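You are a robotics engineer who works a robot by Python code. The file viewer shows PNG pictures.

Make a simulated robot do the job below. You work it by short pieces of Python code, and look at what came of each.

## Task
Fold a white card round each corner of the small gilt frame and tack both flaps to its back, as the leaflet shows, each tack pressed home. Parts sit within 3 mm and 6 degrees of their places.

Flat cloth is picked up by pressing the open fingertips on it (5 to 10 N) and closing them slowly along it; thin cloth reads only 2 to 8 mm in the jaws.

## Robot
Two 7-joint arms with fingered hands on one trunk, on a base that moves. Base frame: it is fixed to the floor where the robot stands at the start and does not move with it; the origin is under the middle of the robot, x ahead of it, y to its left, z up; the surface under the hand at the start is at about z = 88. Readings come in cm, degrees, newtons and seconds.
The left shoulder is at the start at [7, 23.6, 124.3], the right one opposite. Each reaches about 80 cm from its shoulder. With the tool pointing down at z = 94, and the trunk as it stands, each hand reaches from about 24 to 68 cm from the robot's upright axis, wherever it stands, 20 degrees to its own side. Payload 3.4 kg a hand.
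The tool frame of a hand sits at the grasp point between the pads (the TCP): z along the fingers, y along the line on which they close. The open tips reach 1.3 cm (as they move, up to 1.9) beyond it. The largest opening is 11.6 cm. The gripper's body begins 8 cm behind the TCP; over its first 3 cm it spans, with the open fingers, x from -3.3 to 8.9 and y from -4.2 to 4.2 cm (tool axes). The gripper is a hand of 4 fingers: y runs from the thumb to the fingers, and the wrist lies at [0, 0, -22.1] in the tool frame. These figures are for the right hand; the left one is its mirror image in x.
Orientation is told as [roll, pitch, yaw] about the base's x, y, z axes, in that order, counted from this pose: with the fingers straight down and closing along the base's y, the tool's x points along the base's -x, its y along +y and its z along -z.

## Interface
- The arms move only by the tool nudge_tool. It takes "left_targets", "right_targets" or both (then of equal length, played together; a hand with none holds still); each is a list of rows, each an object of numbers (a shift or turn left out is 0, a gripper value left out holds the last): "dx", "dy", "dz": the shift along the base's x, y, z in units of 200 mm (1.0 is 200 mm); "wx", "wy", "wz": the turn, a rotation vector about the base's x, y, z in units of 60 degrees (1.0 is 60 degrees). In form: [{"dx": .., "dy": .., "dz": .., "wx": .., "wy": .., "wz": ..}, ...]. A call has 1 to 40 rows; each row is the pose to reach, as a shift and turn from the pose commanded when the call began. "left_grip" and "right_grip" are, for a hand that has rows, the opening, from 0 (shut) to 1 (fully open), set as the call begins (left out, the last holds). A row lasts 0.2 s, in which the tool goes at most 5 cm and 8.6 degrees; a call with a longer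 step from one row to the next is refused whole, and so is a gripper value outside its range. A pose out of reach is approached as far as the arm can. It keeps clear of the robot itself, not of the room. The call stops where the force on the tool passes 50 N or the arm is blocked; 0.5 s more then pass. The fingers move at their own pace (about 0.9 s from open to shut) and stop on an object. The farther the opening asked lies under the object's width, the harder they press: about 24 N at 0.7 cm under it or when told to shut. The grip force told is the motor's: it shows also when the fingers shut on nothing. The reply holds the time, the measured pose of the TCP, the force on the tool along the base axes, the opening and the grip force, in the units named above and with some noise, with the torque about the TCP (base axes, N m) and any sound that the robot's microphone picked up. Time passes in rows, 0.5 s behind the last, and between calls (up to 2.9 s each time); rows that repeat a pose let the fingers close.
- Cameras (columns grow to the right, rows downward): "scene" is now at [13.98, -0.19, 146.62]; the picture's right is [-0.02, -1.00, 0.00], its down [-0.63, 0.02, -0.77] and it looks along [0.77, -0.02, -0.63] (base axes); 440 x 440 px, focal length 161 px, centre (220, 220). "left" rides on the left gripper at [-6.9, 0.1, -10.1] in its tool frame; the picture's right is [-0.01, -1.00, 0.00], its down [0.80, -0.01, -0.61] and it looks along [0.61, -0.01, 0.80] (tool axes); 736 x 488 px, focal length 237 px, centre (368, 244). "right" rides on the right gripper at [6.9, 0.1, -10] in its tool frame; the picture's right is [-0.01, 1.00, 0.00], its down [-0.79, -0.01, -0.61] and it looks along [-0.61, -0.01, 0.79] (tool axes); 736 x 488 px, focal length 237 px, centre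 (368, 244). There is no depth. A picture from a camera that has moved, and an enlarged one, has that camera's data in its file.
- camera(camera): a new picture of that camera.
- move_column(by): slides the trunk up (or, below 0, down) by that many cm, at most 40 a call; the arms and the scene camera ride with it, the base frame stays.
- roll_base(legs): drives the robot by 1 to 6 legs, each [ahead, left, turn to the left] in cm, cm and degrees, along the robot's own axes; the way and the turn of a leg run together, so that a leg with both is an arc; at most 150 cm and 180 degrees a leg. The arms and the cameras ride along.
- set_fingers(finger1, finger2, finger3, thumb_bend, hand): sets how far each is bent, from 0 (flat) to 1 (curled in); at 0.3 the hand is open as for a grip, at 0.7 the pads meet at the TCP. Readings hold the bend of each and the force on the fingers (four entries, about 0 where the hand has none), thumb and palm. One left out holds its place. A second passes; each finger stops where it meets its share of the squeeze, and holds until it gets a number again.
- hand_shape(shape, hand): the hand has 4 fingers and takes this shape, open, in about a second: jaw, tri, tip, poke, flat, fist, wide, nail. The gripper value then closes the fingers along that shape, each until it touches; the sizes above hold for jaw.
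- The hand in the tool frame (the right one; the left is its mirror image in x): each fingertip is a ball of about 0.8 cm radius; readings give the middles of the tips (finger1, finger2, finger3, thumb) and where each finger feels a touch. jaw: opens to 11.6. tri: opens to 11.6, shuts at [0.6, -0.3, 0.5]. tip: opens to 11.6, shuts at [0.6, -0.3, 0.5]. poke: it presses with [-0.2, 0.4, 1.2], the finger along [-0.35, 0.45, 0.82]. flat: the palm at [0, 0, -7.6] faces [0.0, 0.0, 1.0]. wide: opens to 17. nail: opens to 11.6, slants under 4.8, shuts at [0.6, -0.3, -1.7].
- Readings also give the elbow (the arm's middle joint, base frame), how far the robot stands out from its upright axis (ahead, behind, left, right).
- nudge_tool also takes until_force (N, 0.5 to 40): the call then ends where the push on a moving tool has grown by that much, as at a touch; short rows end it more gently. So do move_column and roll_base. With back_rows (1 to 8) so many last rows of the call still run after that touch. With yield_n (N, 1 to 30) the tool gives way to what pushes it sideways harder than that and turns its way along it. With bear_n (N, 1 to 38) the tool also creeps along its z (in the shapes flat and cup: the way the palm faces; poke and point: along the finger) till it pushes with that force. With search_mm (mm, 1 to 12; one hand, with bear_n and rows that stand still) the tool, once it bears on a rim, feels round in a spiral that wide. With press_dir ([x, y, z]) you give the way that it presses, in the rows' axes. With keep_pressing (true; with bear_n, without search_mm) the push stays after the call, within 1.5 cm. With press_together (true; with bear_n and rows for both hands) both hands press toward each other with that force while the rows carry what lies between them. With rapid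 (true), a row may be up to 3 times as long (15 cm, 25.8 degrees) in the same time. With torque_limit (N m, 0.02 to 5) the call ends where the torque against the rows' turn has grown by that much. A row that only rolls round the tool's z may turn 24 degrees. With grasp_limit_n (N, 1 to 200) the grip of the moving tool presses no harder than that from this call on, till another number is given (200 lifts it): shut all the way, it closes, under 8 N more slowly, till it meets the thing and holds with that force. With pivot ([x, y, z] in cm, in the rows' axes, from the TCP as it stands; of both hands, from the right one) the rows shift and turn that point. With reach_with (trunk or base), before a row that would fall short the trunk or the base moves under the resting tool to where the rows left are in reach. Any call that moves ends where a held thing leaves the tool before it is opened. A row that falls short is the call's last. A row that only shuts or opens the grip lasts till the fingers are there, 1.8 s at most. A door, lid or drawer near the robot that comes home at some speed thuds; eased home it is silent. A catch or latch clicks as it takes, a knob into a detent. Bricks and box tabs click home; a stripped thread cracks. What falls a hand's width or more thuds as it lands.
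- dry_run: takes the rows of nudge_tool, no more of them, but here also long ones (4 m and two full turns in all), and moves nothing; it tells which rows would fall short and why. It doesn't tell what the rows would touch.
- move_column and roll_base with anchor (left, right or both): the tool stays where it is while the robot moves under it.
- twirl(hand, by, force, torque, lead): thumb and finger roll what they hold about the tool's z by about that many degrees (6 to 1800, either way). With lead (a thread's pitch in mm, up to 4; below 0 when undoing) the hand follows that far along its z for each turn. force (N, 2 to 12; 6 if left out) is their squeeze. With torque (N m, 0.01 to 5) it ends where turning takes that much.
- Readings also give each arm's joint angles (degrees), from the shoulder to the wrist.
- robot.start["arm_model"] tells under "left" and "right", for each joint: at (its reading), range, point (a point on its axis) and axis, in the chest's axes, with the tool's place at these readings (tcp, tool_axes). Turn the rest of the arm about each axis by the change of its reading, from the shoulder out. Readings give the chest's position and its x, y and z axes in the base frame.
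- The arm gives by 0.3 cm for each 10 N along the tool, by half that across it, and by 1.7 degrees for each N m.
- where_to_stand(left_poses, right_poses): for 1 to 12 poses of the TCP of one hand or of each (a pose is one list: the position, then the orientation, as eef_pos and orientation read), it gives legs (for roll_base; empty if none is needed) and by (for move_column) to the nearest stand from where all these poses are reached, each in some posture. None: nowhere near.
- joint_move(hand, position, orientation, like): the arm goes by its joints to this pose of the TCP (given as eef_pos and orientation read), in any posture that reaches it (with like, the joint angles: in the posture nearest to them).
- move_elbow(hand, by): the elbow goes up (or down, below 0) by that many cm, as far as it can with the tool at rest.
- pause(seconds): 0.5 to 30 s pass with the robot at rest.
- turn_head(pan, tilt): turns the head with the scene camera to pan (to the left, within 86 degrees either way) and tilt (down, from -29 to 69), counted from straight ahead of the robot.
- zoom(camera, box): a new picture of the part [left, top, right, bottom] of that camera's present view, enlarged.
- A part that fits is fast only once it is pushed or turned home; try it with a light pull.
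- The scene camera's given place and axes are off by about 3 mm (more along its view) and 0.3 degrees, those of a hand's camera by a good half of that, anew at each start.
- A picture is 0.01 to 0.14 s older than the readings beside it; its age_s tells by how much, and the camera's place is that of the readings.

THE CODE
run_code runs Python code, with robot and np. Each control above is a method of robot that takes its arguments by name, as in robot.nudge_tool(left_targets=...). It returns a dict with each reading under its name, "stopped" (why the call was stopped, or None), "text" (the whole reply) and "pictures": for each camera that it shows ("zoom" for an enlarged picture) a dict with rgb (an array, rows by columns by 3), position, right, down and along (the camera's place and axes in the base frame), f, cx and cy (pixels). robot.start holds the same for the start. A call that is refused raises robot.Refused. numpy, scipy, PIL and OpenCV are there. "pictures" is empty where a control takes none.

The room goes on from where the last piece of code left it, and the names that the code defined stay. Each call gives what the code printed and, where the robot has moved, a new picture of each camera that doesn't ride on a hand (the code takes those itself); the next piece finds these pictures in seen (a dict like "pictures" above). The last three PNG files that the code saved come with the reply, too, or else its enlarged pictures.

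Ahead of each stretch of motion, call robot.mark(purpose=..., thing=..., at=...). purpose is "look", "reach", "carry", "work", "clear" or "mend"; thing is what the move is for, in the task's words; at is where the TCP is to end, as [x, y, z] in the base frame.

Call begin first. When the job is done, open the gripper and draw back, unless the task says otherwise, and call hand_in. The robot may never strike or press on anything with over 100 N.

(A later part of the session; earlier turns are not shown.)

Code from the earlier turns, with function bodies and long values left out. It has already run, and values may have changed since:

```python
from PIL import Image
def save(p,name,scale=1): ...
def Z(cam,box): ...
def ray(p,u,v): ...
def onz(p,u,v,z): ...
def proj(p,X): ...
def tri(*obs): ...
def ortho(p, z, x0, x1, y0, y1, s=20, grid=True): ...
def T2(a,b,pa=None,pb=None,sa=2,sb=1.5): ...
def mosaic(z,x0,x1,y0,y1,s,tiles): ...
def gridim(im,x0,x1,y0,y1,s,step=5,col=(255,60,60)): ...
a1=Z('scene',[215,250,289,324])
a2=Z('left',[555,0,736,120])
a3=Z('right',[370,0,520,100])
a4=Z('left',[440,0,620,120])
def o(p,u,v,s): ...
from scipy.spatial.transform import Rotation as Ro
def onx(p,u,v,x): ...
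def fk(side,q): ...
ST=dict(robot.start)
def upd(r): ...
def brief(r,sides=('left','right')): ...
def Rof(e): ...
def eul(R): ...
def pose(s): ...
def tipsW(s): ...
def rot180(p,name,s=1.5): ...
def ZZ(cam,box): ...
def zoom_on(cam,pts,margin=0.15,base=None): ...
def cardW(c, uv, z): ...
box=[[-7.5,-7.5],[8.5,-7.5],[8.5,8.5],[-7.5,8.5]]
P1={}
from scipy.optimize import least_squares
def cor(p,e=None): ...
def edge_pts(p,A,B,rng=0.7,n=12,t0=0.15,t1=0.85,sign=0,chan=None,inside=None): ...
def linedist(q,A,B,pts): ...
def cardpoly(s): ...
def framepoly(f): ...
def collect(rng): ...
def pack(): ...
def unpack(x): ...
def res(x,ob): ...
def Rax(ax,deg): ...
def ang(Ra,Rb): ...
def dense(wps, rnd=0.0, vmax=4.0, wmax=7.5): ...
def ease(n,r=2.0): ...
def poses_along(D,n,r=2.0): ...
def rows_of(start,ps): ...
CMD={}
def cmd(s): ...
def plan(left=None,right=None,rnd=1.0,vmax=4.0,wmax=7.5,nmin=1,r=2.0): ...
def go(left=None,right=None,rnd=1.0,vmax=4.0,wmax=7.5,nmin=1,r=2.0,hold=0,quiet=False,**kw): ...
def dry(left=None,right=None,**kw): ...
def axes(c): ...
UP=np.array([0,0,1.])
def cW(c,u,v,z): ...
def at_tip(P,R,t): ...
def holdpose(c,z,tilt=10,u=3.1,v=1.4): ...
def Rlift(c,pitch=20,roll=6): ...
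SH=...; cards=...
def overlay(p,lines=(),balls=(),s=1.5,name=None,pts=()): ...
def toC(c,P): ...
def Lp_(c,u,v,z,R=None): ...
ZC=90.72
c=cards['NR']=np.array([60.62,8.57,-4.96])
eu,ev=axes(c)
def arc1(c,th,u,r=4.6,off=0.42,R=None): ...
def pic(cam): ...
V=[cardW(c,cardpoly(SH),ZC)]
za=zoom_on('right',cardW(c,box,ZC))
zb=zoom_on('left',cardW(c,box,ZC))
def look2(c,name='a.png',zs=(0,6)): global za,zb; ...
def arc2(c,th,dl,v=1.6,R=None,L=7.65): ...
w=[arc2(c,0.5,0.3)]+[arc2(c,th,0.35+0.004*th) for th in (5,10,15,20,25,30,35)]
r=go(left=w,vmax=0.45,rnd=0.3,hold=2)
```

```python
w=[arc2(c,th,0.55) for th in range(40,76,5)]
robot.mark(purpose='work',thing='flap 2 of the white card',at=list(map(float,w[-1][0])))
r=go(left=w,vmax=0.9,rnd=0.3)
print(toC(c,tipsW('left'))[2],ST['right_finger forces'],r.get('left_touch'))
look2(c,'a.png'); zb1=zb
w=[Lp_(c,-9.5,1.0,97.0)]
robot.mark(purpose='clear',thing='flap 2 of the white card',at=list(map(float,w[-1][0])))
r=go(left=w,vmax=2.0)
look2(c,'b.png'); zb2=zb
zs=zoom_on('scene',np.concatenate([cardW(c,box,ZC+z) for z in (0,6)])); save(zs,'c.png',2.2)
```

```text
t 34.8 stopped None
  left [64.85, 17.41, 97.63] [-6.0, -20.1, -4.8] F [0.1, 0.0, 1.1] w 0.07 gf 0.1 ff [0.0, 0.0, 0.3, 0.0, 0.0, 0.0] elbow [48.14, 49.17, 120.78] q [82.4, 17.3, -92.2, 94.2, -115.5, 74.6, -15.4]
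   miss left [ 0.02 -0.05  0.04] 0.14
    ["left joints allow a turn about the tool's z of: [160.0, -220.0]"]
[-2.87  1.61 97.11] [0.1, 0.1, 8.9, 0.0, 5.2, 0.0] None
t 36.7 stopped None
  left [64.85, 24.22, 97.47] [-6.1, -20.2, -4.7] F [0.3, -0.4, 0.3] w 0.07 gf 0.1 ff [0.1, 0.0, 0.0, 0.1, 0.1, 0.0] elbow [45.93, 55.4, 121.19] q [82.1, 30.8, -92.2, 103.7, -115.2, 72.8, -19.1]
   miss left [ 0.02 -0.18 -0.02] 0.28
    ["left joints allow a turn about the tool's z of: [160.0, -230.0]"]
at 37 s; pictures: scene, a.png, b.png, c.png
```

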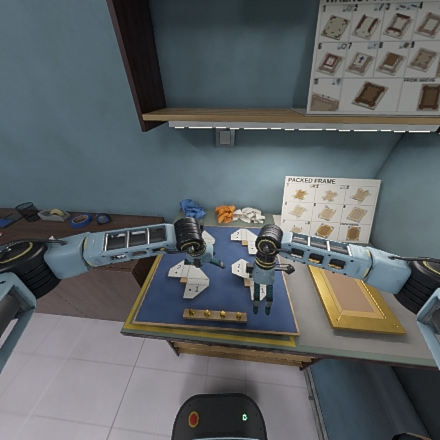

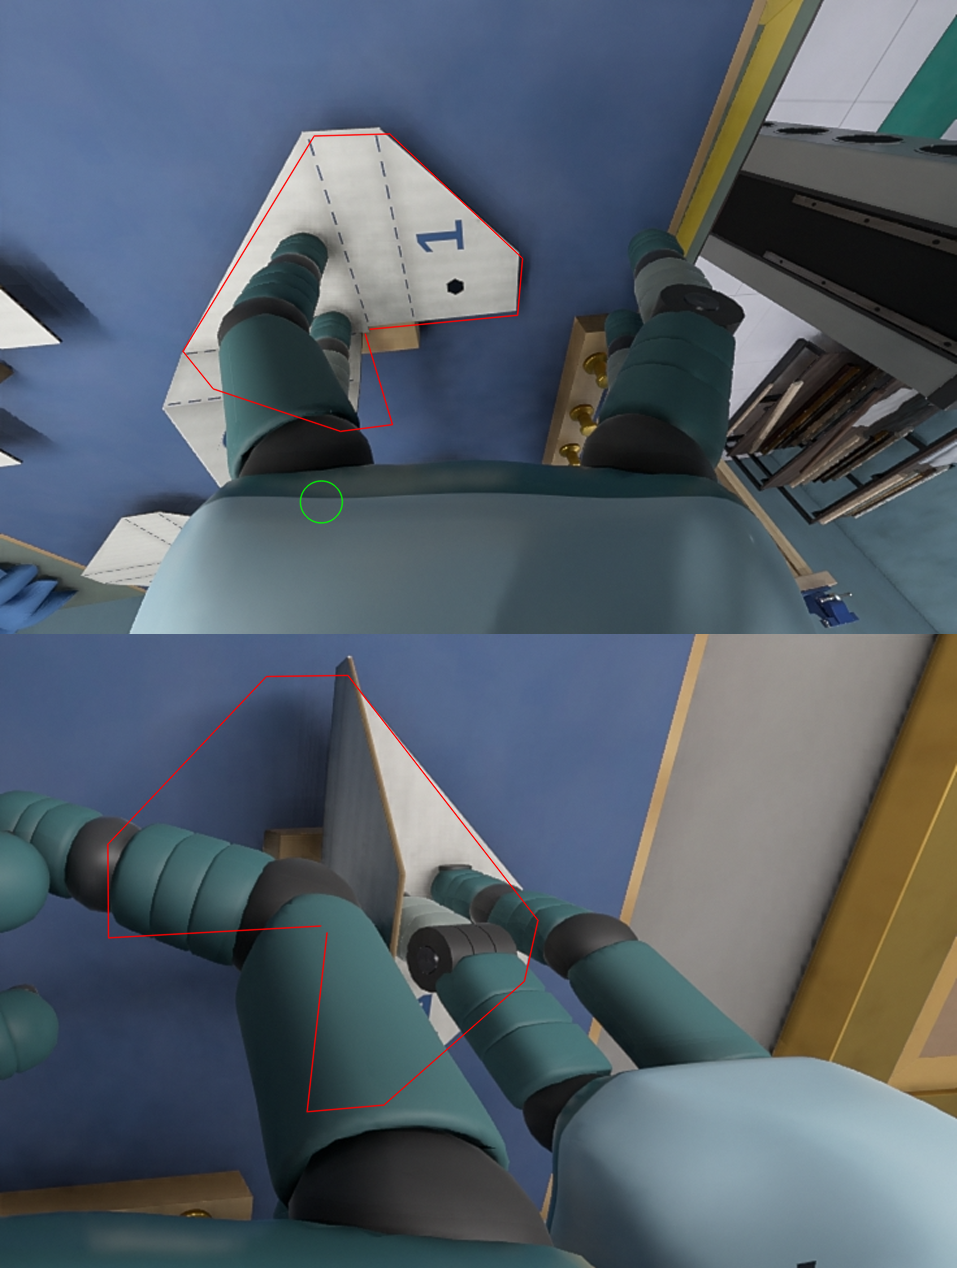

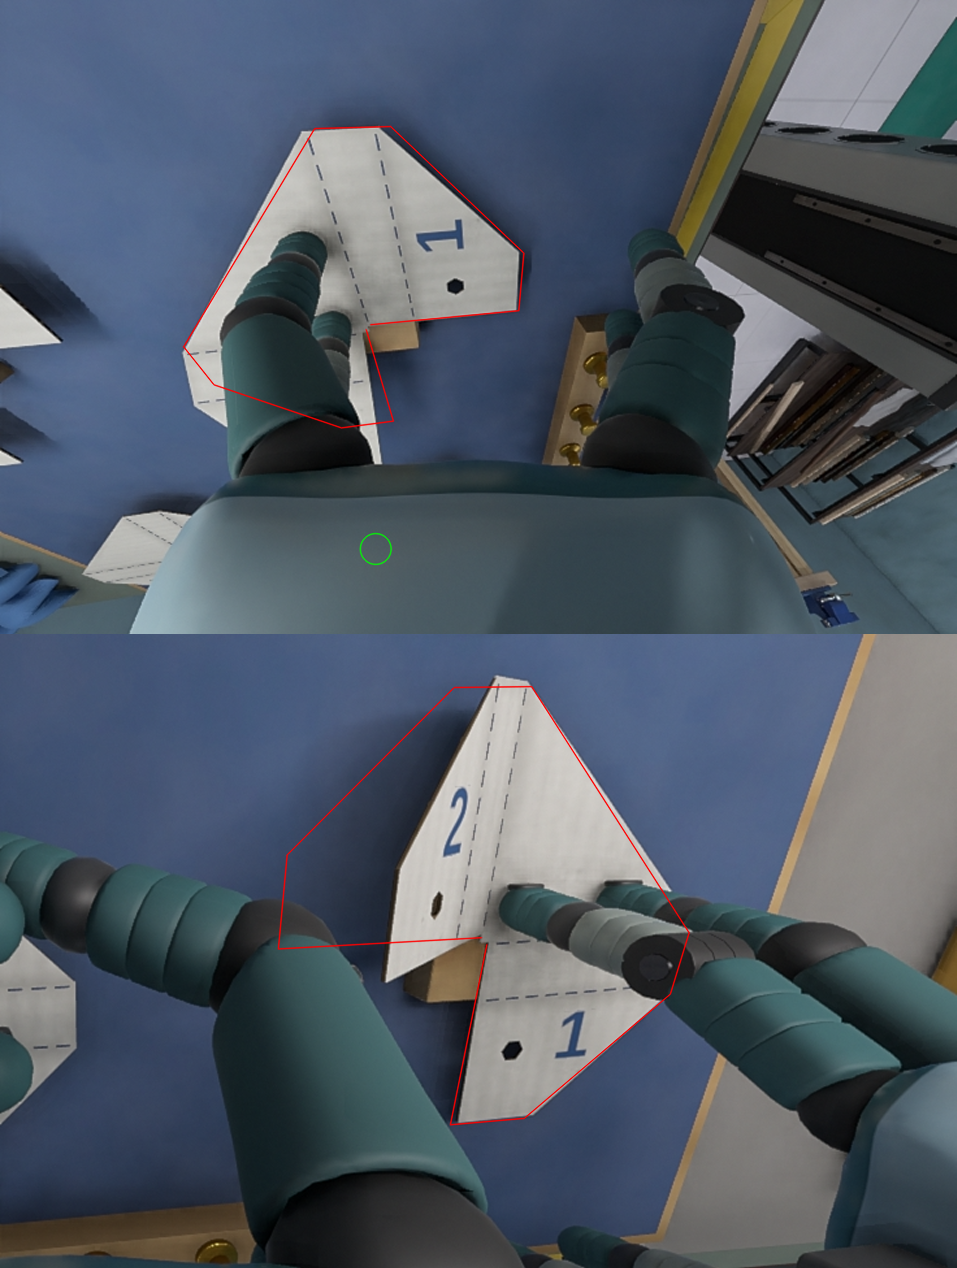

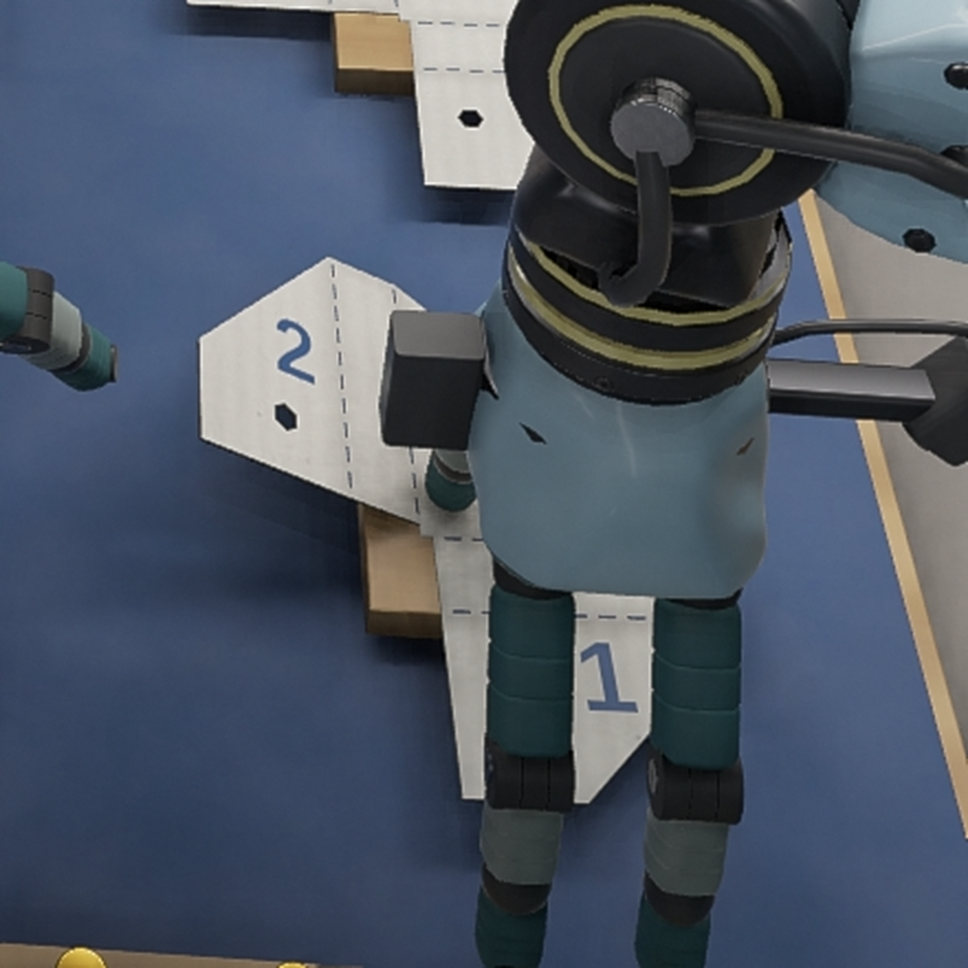

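```python
def card3d(x):
    # x: X,Y,yaw,z, a1,b1 (flap 1 hinges), a2,b2 (flap 2 hinges); optional tilt about u, v
    L,g,w1,w2,t1,t2,tw=8.48,0.28,2.44,2.64,7.44,7.64,3.48
    def side(w,t,a,b,s,r):   # s along the hinge, r the length along the strip
        a=np.radians(a); b=np.radians(a*180/np.pi+b)
        r1=min(r,w); r2=max(0,r-w)
        return s,r1*np.cos(a)+r2*np.cos(b),r1*np.sin(a)+r2*np.sin(b)
    P={'O':(0,0,0),'U':(L,0,0),'V':(0,L,0)}
    for n,w,t,a,b in (('1',w1,t1,x[4],x[5]),('2',w2,t2,x[6],x[7])):
        for nm,(s,r) in {'r':(g,0),'wi':(g,w),'wo':(L,w),'ti':(g,t),'to':(tw,t),'h':(2.05,w+2.02)}.items():
            s,o_,z=side(w,t,a,b,s,r); P[nm+n]=(s,-o_,z) if n=='1' else (-o_,s,z)
    eu,ev=axes(x); Rt=np.eye(3)
    if len(x)>8: Rt=Rax(eu,x[8])@Rax(ev,x[9])
    return {k:np.array([x[0],x[1],x[3]])+Rt@(v[0]*eu+v[1]*ev+v[2]*UP) for k,v in P.items()}
def cardlines(x):
    P=card3d(x); return [[P[k] for k in ('r1','wi1','ti1','to1','wo1','U','V','wo2','to2','ti2','wi2','r2')],[P['wi1'],P['wo1']],[P['wi2'],P['wo2']],[P['U'],P['O'],P['V']]]
def fitcard(x0,obs,sig=None):
    x0=np.array(x0,float); sig=np.array(sig if sig is not None else [1,1,10,.1,60,60,60,60,3,3][:len(x0)])
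    def f(x):
        P=card3d(x); r=[]
        for p,s,d in obs:
            q=cor(p)
            for k,uv in d.items(): r+=list((proj(q,P[k])-np.array(uv)/s)*((P[k]-q['position'])@q['along'])/q['f']/0.1)
        return np.concatenate([r,(x-x0)/sig])
    s=least_squares(f,x0); return s.x,np.abs(s.fun[:-len(x0)]).max()*0.1
x,e=fitcard([60.62,8.57,-4,90.72,0,0,35,0],[(zb2,1.3,{'V':(528,682-634),'wo2':(496,677-634),'to2':(399,868-634),'ti2':(387,980-634),'h2':(437,904-634),'h1':(512,1050-634),'ti1':(459,1122-634),'to1':(533,1115-634),'O':(481,941-634)}),
 (zs,2.2,{'wo2':(330,258),'to2':(200,338),'ti2':(201,437),'h2':(286,416),'ti1':(463,798),'to1':(590,803),'O':(420,535)}),
 (za,1.3,{'U':(302,131),'wo1':(380,127),'to1':(519,252),'ti1':(517,310),'h1':(455,286),'V':(184,351),'wo2':(194,406)})])
print(x,e); xc=x
x,e=fitcard([*xc[:6],70,0],[(zb1,1.3,{'wo2':(349,657-634),'to2':(403,871-634),'ti2':(394,958-634)})],[.02,.02,.1,.02,1,1,60,60]); print(x,e)
```

```text
[60.76  8.57 -3.54 90.71  1.8  -0.7  31.9   0.23] 0.09257826086802257
[60.82  8.56 -3.61 90.69  1.8  -0.7  61.35 18.2 ] 1.263086169500201
at 37 s; pictures: none, as the robot has not moved
```

```python
CX={'NR':xc.copy()}
c=cards['NL']; eu,ev=axes(c); RL=Rlift(c)
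hp=holdpose(c,ZC+0.8+0.25,tilt=16,u=2.9)
p0,R0r=cmd('right')
Rw=[(p0+[0,0,5.5],R0r),(hp[0]+[0,-4,5.5],hp[1]),(hp[0]+[0,0,2],hp[1]),hp]
Lw=[Lp_(c,-9.0,1.6,96),Lp_(c,-9.1,1.6,91.0),Lp_(c,-8.9,1.6,90.3)]
dry(Lw,Rw,rnd=0.7)
robot.mark(purpose='reach',thing='white card',at=list(map(float,hp[0])))
r=go(Lw,Rw,rnd=0.7,vmax=3.5,r=2.5)
robot.mark(purpose='work',thing='white card',at=list(map(float,hp[0]-[0,0,0.3])))
r=upd(robot.nudge_tool(right_targets=[{}]*3,bear_n=9,press_dir=[0,0,-1],keep_pressing=True)); CMD.pop('right',None); brief(r,['right'])
print(toC(c,tipsW('right')),toC(c,tipsW('left'))[2])
look2(c)
```

```text
10 rows: every row is in reach
left fingertips at the last pose, as now bent (base frame): [[68.0, 48.3, 93.5], [64.5, 48.4, 92.0], [64.5, 40.5, 90.2], [68.5, 47.9, 92.0]]
right fingertips at the last pose, as now bent (base frame): [[50.3, 27.9, 95.2], [50.6, 31.7, 95.1], [63.2, 30.6, 91.1], [62.8, 26.8, 91.1]]
t 40.5 stopped None
  left [66.89, 46.74, 90.89] [-6.1, -20.1, -4.7] F [-0.5, 0.2, -0.2] w 0.07 gf 0.0 ff [0.0, 0.0, 0.0, 0.0, 0.0, 0.1] elbow [35.54, 66.98, 120.38] q [75.3, 62.7, -94.6, 102.7, -109.5, 54.8, -50.2]
  right [56.89, 29.43, 93.88] [17.4, 0.2, 85.0] F [0.3, -1.0, 4.8] w 11.57 gf 0.1 ff [0.0, 0.0, 2.0, 0.0, 2.9, 0.1] elbow [46.9, 2.99, 118.2] q [75.6, -7.7, -86.7, 55.3, -88.7, 92.7, 67.7]
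   miss left [ 0.1  -0.16  0.1 ] 0.28
   miss right [-0.11  0.18 -0.18] 1.41
    ["left joints allow a turn about the tool's z of: [120.0, -220.0]", "right joints allow a turn about the tool's z of: [100.0, -230.0]"]
t 41.2 stopped None
  right [56.87, 29.42, 93.86] [17.1, -0.1, 85.2] F [-0.8, -1.2, 8.2] w 11.61 gf 0.1 ff [0.0, 0.0, 6.2, 0.0, 2.3, 0.1] elbow [47.0, 2.86, 117.7] q [75.6, -7.4, -86.8, 55.7, -88.8, 92.4, 67.8]
[[  4.68 -11.36  95.27]
 [  0.81 -11.35  95.35]
 [  0.83   1.2   91.44]
 [  4.52   1.22  91.43]] [-9.02  1.71 90.4 ]
at 41 s; pictures: scene, a.png
```

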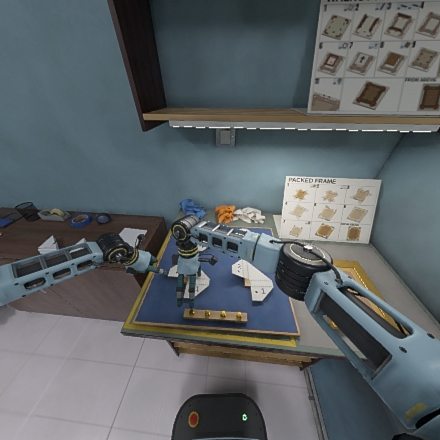

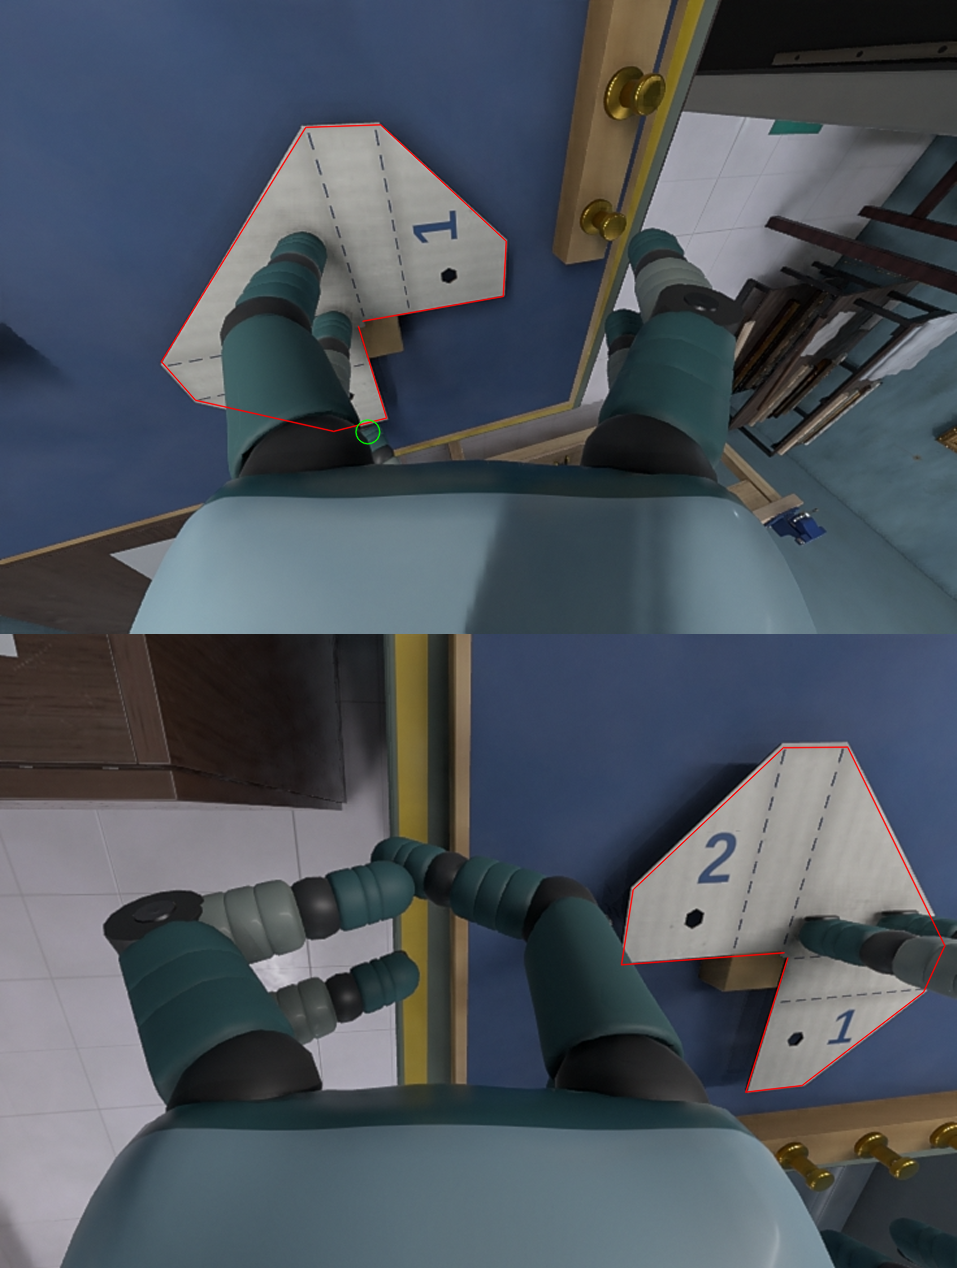

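```python
def cmd(s):
    p,R=pose(s)
    Fw=np.array(ST[s+'_wrist_force']); Tq=np.array(ST[s+'_torque']); z=R[:,2]
    if np.linalg.norm(Fw)>2.2:
        p=p-(Fw@z)*z*0.027-(Fw-(Fw@z)*z)*0.014; R=Ro.from_rotvec(-np.radians(1.7)*Tq).as_matrix()@R
    if s in CMD and np.linalg.norm(CMD[s][0]-p)<0.6 and ang(CMD[s][1],R)<2.5: return CMD[s]
    return p,R
def prebend(c,thmax=82):
    w=[arc2(c,0,0.0),arc2(c,0.5,0.3)]+[arc2(c,th,0.35+0.004*th) for th in (5,10,15,20)]
    robot.mark(purpose='work',thing='flap 2 of the white card',at=list(map(float,arc2(c,thmax,0.55)[0])))
    w+=[arc2(c,th,0.5) for th in np.linspace(25,thmax,12)]
    # slow at first, faster once the flap is up
    D=dense([cmd('left')]+w,0.15,1.0,7.5); s,P,Q=D
    u=[];x=0
    while x<s[-1]:
        x+=min(0.35+0.12*x,1.2,max(0.3,0.6*(s[-1]-x))); u.append(min(x,s[-1]))
    ps=[(np.array([np.interp(t,s,P[:,i]) for i in range(3)]),w[0][1]) for t in u]
    r=upd(robot.nudge_tool(left_targets=rows_of(cmd('left'),ps))); CMD['left']=ps[-1]; brief(r,['left']); print(len(ps),r.get('left_touch'))
    return r
r=prebend(c)
zb1=zoom_on('left',np.concatenate([cardW(c,box,ZC+z) for z in (0,6)]),0.0)
w=[Lp_(c,-8.0,1.6,98.0)]
robot.mark(purpose='clear',thing='flap 2 of the white card',at=list(map(float,w[-1][0])))
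r=go(left=w,vmax=2.5)
zb2=zoom_on('left',np.concatenate([cardW(c,box,ZC+z) for z in (0,6)]),0.0)
Image.fromarray(np.vstack([overlay(zb1,cardlines([*c,ZC,0,0,78,10]),s=1.3),overlay(zb2,cardlines([*c,ZC,0,0,38,0]),s=1.3)])).save('a.png')
zs=zoom_on('scene',np.concatenate([cardW(c,box,ZC+z) for z in (0,6)])); overlay(zs,cardlines([*c,ZC,0,0,38,0]),s=2.2,name='c.png');
```

```text
t 46.0 stopped None
  left [66.26, 39.72, 97.7] [-6.1, -20.1, -4.7] F [-1.3, 0.6, 0.0] w 0.07 gf 0.3 ff [0.0, 0.0, 0.4, 0.1, 0.0, 0.0] elbow [38.37, 65.16, 121.79] q [83.9, 56.8, -92.9, 110.1, -107.9, 66.0, -38.8]
16 None
t 47.9 stopped None
  left [66.83, 45.96, 98.36] [-6.2, -20.1, -4.7] F [-0.5, 0.4, -0.3] w 0.07 gf 0.1 ff [0.1, 0.0, 0.1, 0.0, 0.0, 0.0] elbow [35.43, 67.43, 122.37] q [83.7, 64.7, -91.2, 107.7, -103.1, 64.7, -50.2]
   miss left [ 0.12 -0.04 -0.13] 0.3
    ["left joints allow a turn about the tool's z of: [120.0, -220.0]"]
at 48 s; pictures: scene, a.png, c.png
```

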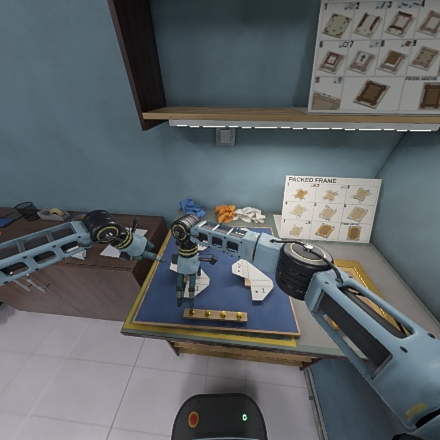

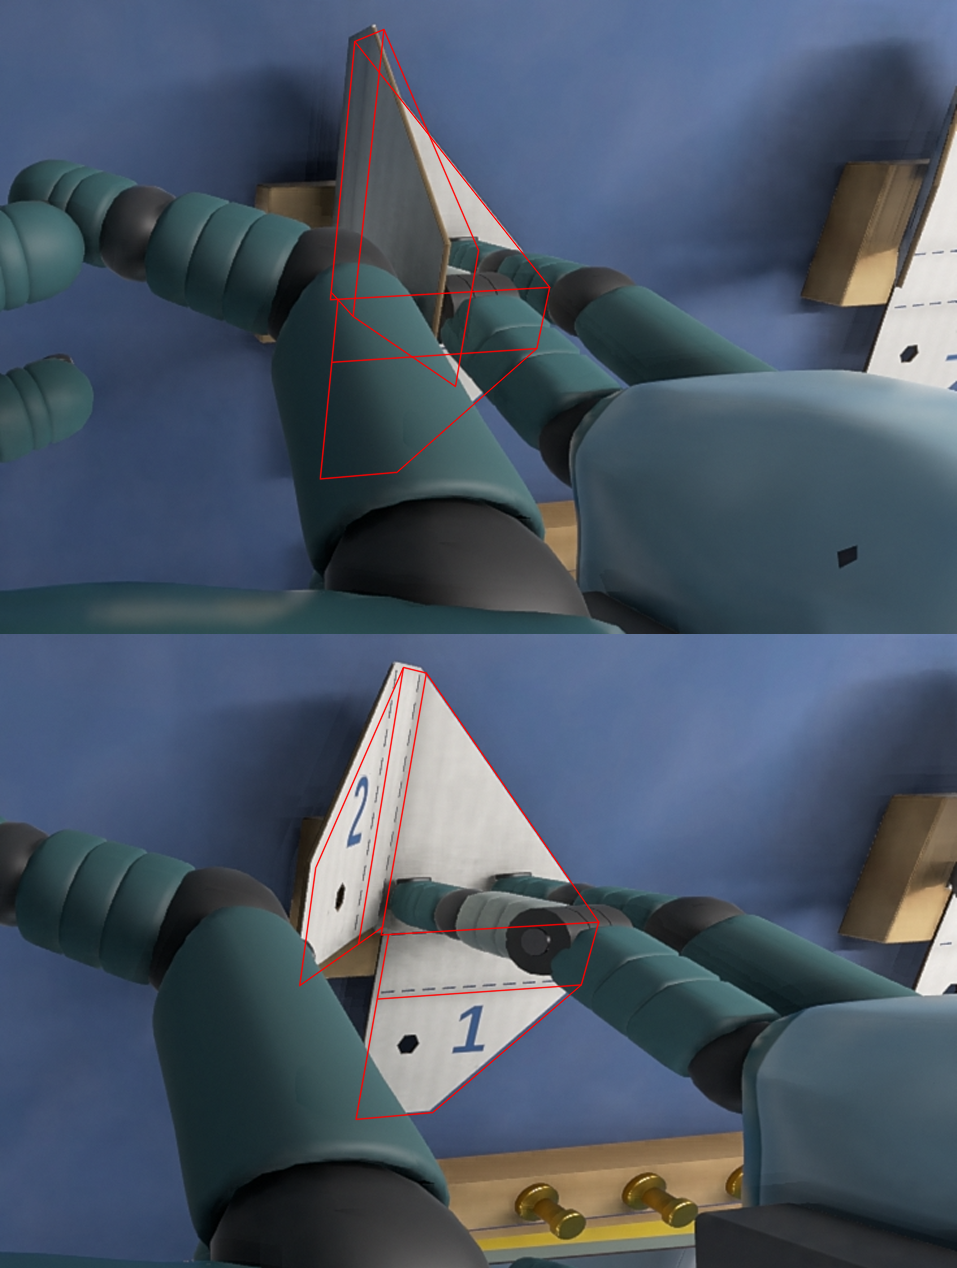

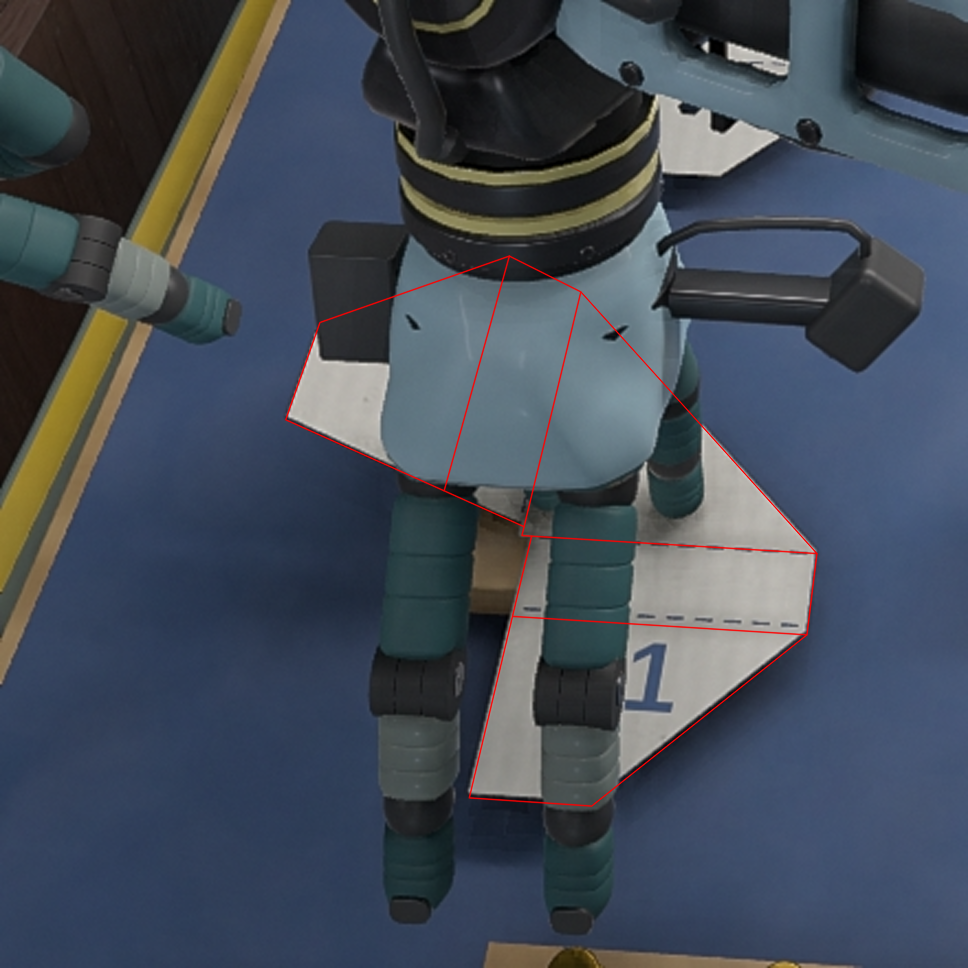

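```python
CX['NL']=np.array([*cards['NL'],ZC,0,0,38,0])
p0,R0r=cmd('right'); c=cards['FR']
Rn=holdpose(c,0,tilt=10)[1]
robot.mark(purpose='clear',thing='white card',at=list(map(float,p0+[0,-3,8])))
r=go(right=[(p0+[0,0,3],R0r),(p0+[0,-3,8],Rn)],rnd=0.6,vmax=3.5)
robot.mark(purpose='reach',thing='white card',at=list(map(float,pose('right')[0]+[11.3,1.5,0])))
r=upd(robot.roll_base(legs=[[11.3,1.5,0]])); CMD.clear(); brief(r); print(r['robot x, y, heading'],r['chest position'])
pr=pic('right'); pl=pic('left'); ps=zoom_on('scene',np.concatenate([cardW(cards[k],box,ZC) for k in ('FL','FR')]))
LL=sum([cardlines([*cards[k],ZC,0,0,0,0]) for k in ('FL','FR')],[])
overlay(pr,LL,name='a.png'); overlay(ps,LL,s=2.2,name='b.png');
```

```text
t 50.4 stopped None
  right [56.9, 26.32, 101.45] [10.0, 0.6, 85.0] F [0.0, -0.5, -0.3] w 11.61 gf 0.1 ff [0.1, 0.0, 0.1, 0.0, 0.0, 0.0] elbow [48.63, -1.88, 121.13] q [83.6, 3.0, -83.4, 75.9, -88.1, 97.0, 78.1]
   miss right [-0.02 -0.16 -0.2 ] 0.62
    ["right joints allow a turn about the tool's z of: [90.0, -250.0]"]
t 52.1 stopped None
  left [78.33, 47.36, 98.29] [-6.1, -20.0, -4.9] F [0.1, 0.5, 0.1] w 0.07 gf 0.0 ff [0.0, 0.0, 0.0, 0.1, 0.0, 0.0] elbow [46.82, 68.96, 122.38] q [83.7, 64.8, -91.2, 107.8, -103.1, 64.7, -50.2]
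  right [68.28, 27.74, 101.43] [10.1, 0.6, 84.9] F [0.2, -0.1, -0.2] w 11.61 gf 0.0 ff [0.1, 0.0, 0.2, 0.0, 0.0, 0.1] elbow [59.95, -0.43, 121.58] q [83.6, 3.1, -83.4, 75.9, -88.1, 97.1, 78.1]
[25.27, 21.71, -0.1] [25.9, 22.02, 124.1]
at 52 s; pictures: scene, a.png, b.png
```

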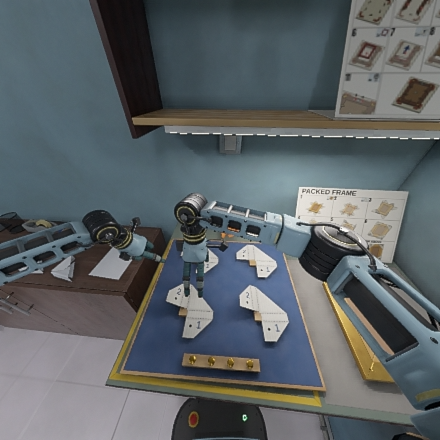

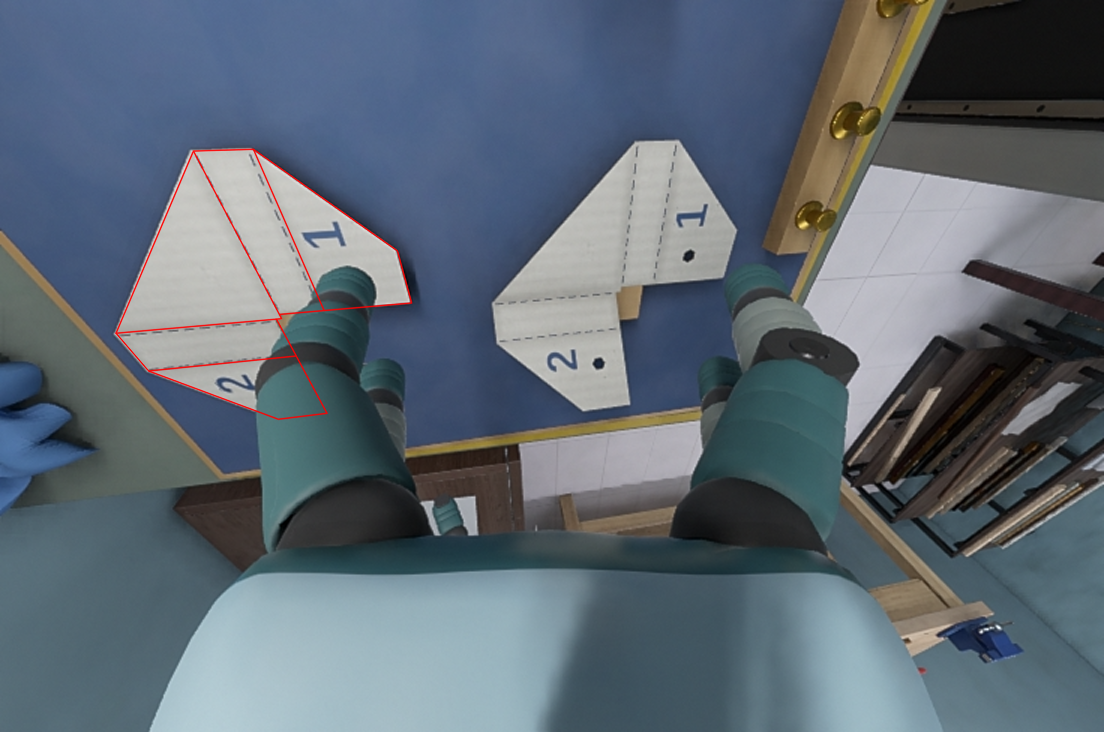

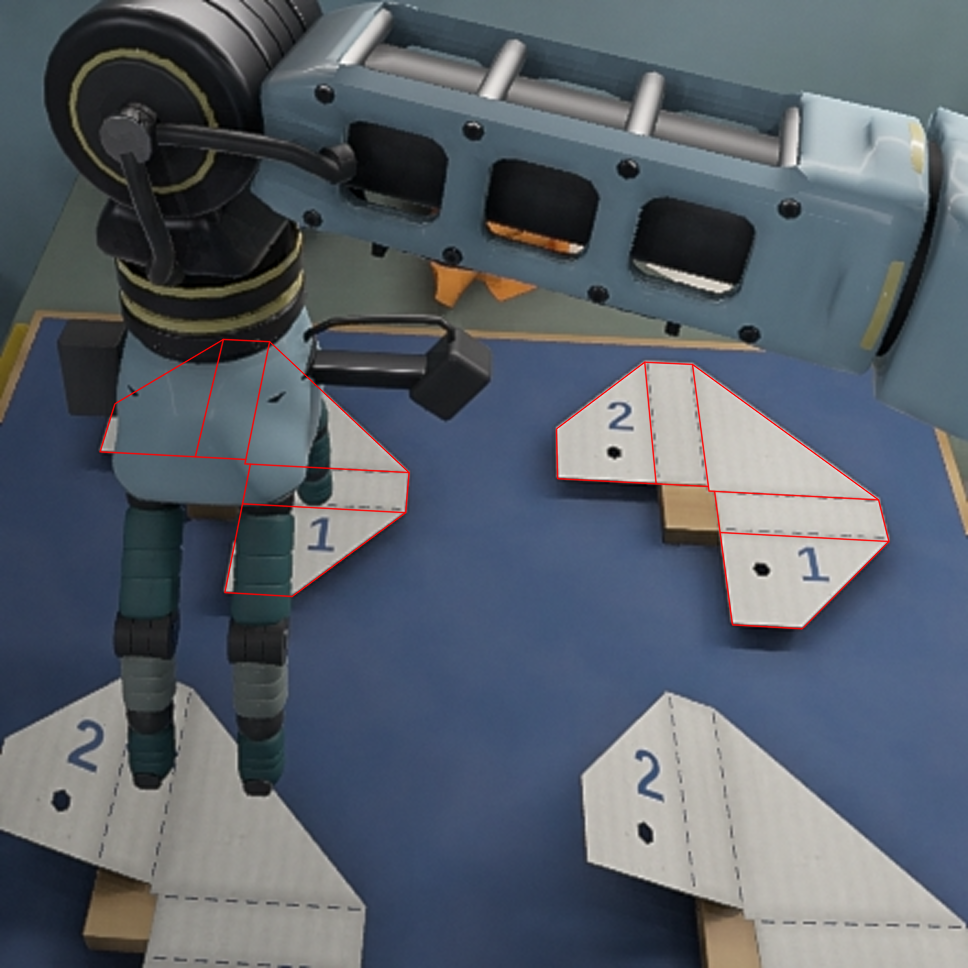

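```python
def approach_prebend(c,Rpre=[],Lpre=[],tilt=10,doit=True):
    global RL
    RL=Rlift(c); hp=holdpose(c,ZC+0.8+0.25,tilt=tilt,u=2.95)
    Rw=Rpre+[(hp[0]+[0,0,2.5],hp[1]),hp]
    Lw=Lpre+[Lp_(c,-9.3,1.6,93.5),Lp_(c,-9.1,1.6,91.0),Lp_(c,-8.9,1.6,90.3)]
    d=dry(Lw,Rw,rnd=0.6,vmax=3.5,r=2.5)
    if not doit or 'every row is in reach' not in d['text']: return False
    robot.mark(purpose='reach',thing='white card',at=list(map(float,hp[0])))
    go(Lw,Rw,rnd=0.6,vmax=3.5,r=2.5)
    robot.mark(purpose='work',thing='white card',at=list(map(float,hp[0]-[0,0,0.3])))
    r=upd(robot.nudge_tool(right_targets=[{}]*3,bear_n=9,press_dir=[0,0,-1],keep_pressing=True)); CMD.pop('right',None); brief(r,['right'])
    print(toC(c,tipsW('right')),toC(c,tipsW('left'))[2]); look2(c); return True
c=cards['FR']
approach_prebend(c)
```

```text
11 rows: every row is in reach
left fingertips at the last pose, as now bent (base frame): [[86.3, 22.7, 93.7], [82.8, 22.9, 92.1], [82.8, 15.0, 90.3], [86.8, 22.4, 92.2]]
right fingertips at the last pose, as now bent (base frame): [[68.5, 2.2, 94.1], [68.9, 6.0, 94.1], [81.9, 4.8, 91.8], [81.5, 1.1, 91.8]]
t 55.7 stopped None
  left [85.12, 21.19, 90.87] [-6.1, -20.1, -4.8] F [0.3, 0.3, 0.0] w 0.07 gf 0.1 ff [0.0, 0.1, 0.0, 0.0, 0.0, 0.1] elbow [59.04, 47.74, 117.96] q [77.1, 11.1, -94.2, 67.1, -113.0, 62.2, -33.7]
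  right [75.13, 3.59, 93.46] [10.1, -0.2, 85.0] F [0.1, 0.9, 0.1] w 11.61 gf 0.0 ff [0.0, 0.0, 0.0, 0.0, 0.0, 0.2] elbow [55.27, -16.02, 118.94] q [76.3, 36.9, -85.7, 82.0, -92.8, 90.8, 49.6]
   miss left [-0.18 -0.09  0.08] 0.14
   miss right [-0.22  0.01  0.05] 0.27
    ["left joints allow a turn about the tool's z of: [140.0, -230.0]", "right joints allow a turn about the tool's z of: [120.0, -220.0]"]
t 57.0 stopped None
  right [75.29, 3.57, 92.82] [9.0, -0.2, 85.0] F [-1.0, 0.2, 7.3] w 11.5 gf 0.1 ff [0.0, 0.0, 3.7, 0.1, 4.1, 0.0] elbow [55.29, -16.07, 118.6] q [75.7, 37.0, -86.0, 82.1, -93.7, 89.5, 49.7]
[[  4.85 -11.62  93.31]
 [  0.99 -11.6   93.4 ]
 [  1.02   1.32  91.4 ]
 [  4.77   1.46  91.37]] [-9.    1.43 90.26]
at 57 s; pictures: scene, a.png
```

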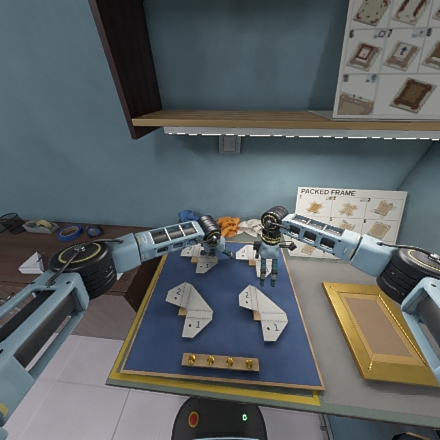

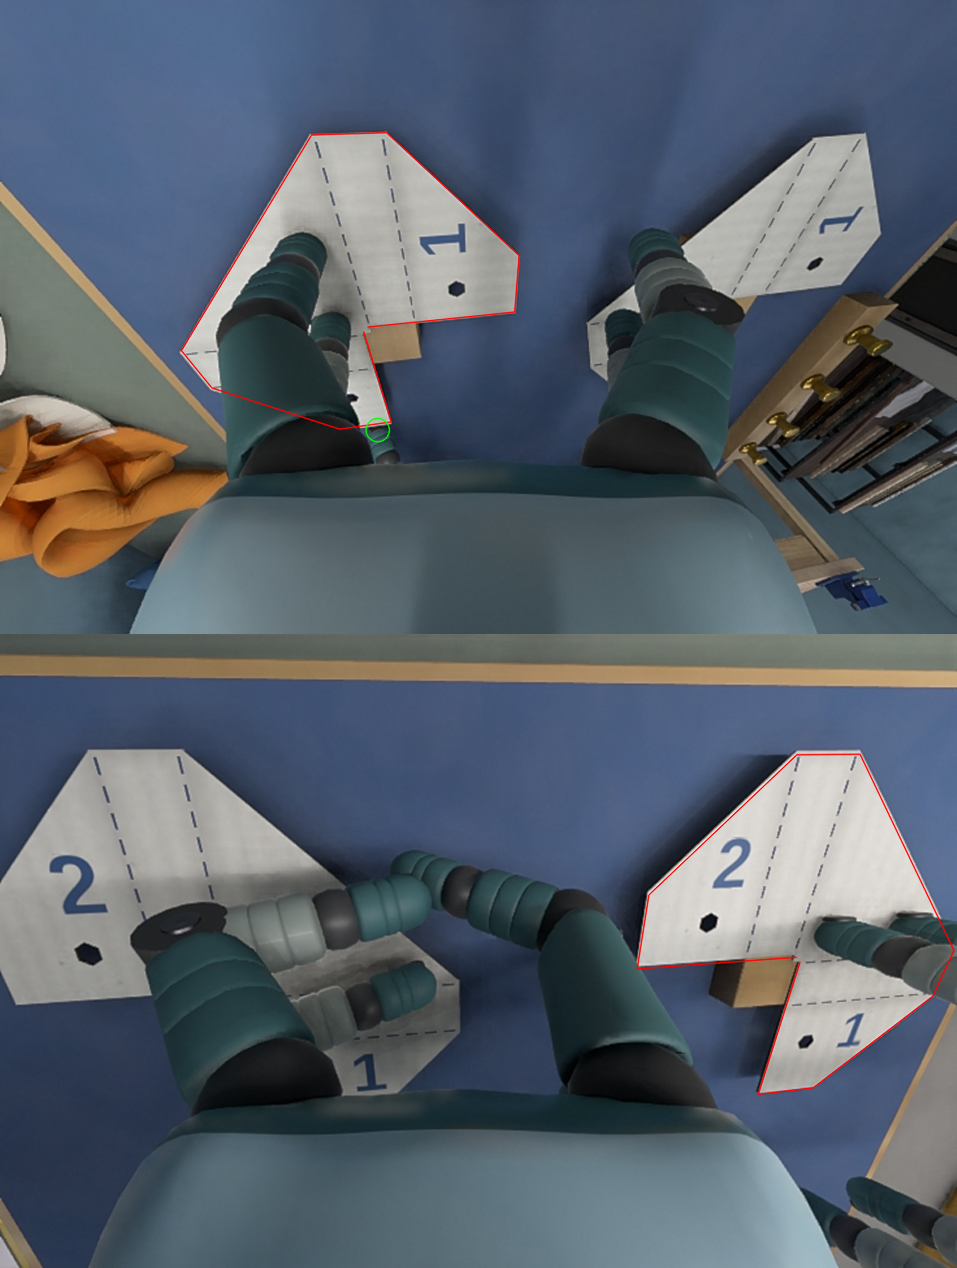

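```python
r=prebend(c)
p0,R0r=cmd('right')
Lpre=[Lp_(c,-9,1.6,97.8)]
c=cards['FL']
hp=holdpose(c,ZC+0.8+0.25,tilt=7,u=2.95)
Rpre=[(p0+[0,0,6.8],R0r),(hp[0]+[0,-7,6.3],hp[1])]
ok=approach_prebend(c,Rpre,Lpre,tilt=7)
```

```text
t 60.6 stopped None
  left [84.4, 14.15, 97.95] [-5.9, -20.1, -4.8] F [-0.4, 1.2, -0.2] w 0.07 gf 0.0 ff [0.0, 0.0, 0.4, 0.0, 0.0, 0.0] elbow [59.58, 42.37, 121.53] q [83.5, -0.4, -90.7, 60.2, -109.2, 70.1, -32.1]
16 [None, None, [1.8, -7.11, 0.51], None]
13 rows: every row is in reach
left fingertips at the last pose, as now bent (base frame): [[88.5, 46.4, 93.7], [85.1, 46.5, 92.1], [85.1, 38.7, 90.3], [89.0, 46.0, 92.2]]
right fingertips at the last pose, as now bent (base frame): [[70.6, 25.9, 93.3], [70.9, 29.7, 93.3], [84.0, 28.6, 91.7], [83.6, 24.8, 91.7]]
t 64.6 stopped None
  left [87.46, 44.73, 90.92] [-6.0, -20.1, -4.8] F [-0.5, 0.0, -0.1] w 0.07 gf 0.1 ff [0.0, 0.1, 0.0, 0.1, 0.0, 0.1] elbow [53.27, 61.63, 118.52] q [74.9, 43.1, -89.5, 76.4, -103.8, 57.4, -59.5]
  right [77.29, 27.37, 93.0] [7.4, 0.2, 85.1] F [-0.8, -0.1, -0.1] w 11.59 gf 0.0 ff [0.1, 0.0, 0.0, 0.0, 0.0, 0.0] elbow [58.19, 5.58, 118.95] q [78.2, -10.4, -87.7, 39.3, -95.0, 88.1, 54.5]
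   miss left [-0.07 -0.16  0.13] 0.16
   miss right [-0.18  0.16 -0.07] 0.45
    ["left joints allow a turn about the tool's z of: [110.0, -240.0]", "right joints allow a turn about the tool's z of: [120.0, -220.0]"]
t 65.6 stopped None
  right [77.23, 27.25, 92.61] [6.6, 0.2, 85.0] F [-1.7, -0.6, 8.4] w 11.59 gf 0.0 ff [0.1, 0.0, 5.2, 0.0, 3.0, 0.0] elbow [58.14, 5.66, 118.58] q [77.7, -10.2, -88.1, 39.7, -95.5, 87.2, 54.7]
[[  4.83 -11.89  92.83]
 [  0.96 -11.88  92.9 ]
 [  1.02   1.28  91.42]
 [  4.82   1.33  91.38]] [-8.9   1.62 90.52]
at 66 s; pictures: scene, a.png
```

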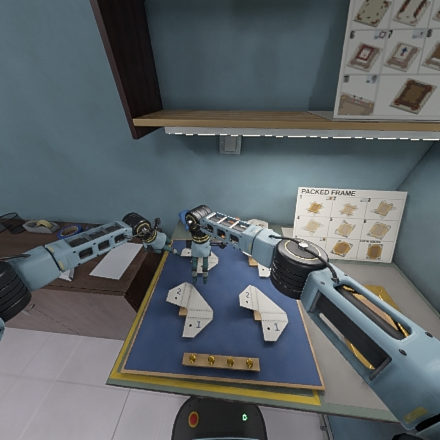

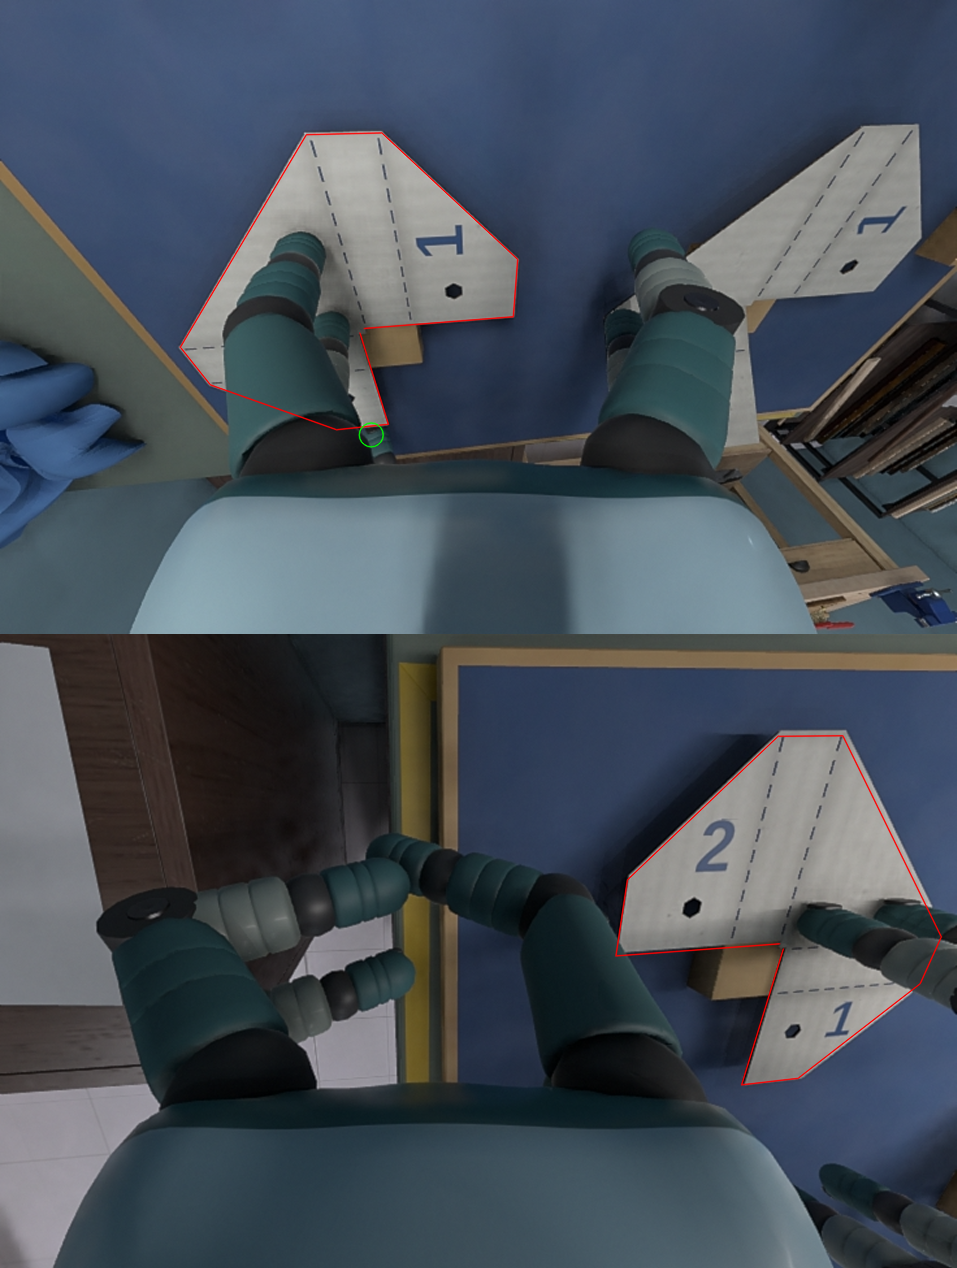

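```python
r=prebend(c)
q=cor(dict(P1['frame','right']))
print('mat',tri((cor(a1),184/2.4,688/2.4),(cor(a3),1067/1.8,223/1.8),(cor(dict(a4,cam='left')),636/1.8,586/1.8)))
print('tray',tri((cor(a1),188/2.4,561/2.4),(cor(a3),1025/1.8,469/1.8),(cor(dict(a4,cam='left')),743/1.8,417/1.8)))
print('frame top',tri((cor(a1),620/2.4,492/2.4),(cor(a2),577/1.8,347/1.8),(cor(a3),229/1.8,578/1.8)))
print('frame bot',tri((cor(a1),612/2.4,523/2.4),(cor(a2),497/1.8,352/1.8)),tri((cor(a1),620/2.4,492/2.4),(cor(a2),577/1.8,347/1.8)))
print('hole',tri((cor(a1),685/2.4,430/2.4),(cor(a2),763/1.8,222/1.8),(cor(a3),78/1.8,721/1.8)))
print('table edge',onz(cor(a2),100/1.8,726/1.8,88),onz(cor(a2),900/1.8,862/1.8,88),onz(cor(a1),100/2.4,750/2.4,88),onz(cor(a1),1000/2.4,835/2.4,88))
ps=pic('scene'); im=mosaic(88,60,115,-60,60,9,[cor(ps)]); Image.fromarray(gridim(im,60,115,-60,60,9)).save('a.png')
```

```text
t 69.4 stopped None
  left [86.69, 37.81, 97.94] [-6.0, -20.1, -4.8] F [0.4, 0.6, -0.6] w 0.07 gf 0.4 ff [0.1, 0.1, 0.2, 0.0, 0.0, 0.0] elbow [55.42, 59.89, 121.26] q [83.6, 38.2, -89.8, 82.9, -103.4, 66.3, -48.7]
16 None
mat (array([41.29, -3.65, 88.09]), array([0.05, 0.04, 0.04]))
tray (array([43.97, -3.89, 89.28]), array([0.07, 0.04, 0.06]))
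frame top (array([ 45.09, -15.13,  90.28]), array([0.1 , 0.08, 0.08]))
frame bot (array([ 45.04, -15.09,  88.72]), array([0.03, 0.03])) (array([ 45.02, -15.06,  90.4 ]), array([0.07, 0.07]))
hole (array([ 46.77, -17.21,  90.29]), array([0.11, 0.07, 0.06]))
table edge [ 38.92 -11.36  88.  ] [ 36.54 -30.52  88.  ] [39.82 -1.46 88.  ] [ 37.41 -22.97  88.  ]
at 69 s; pictures: scene, a.png
```

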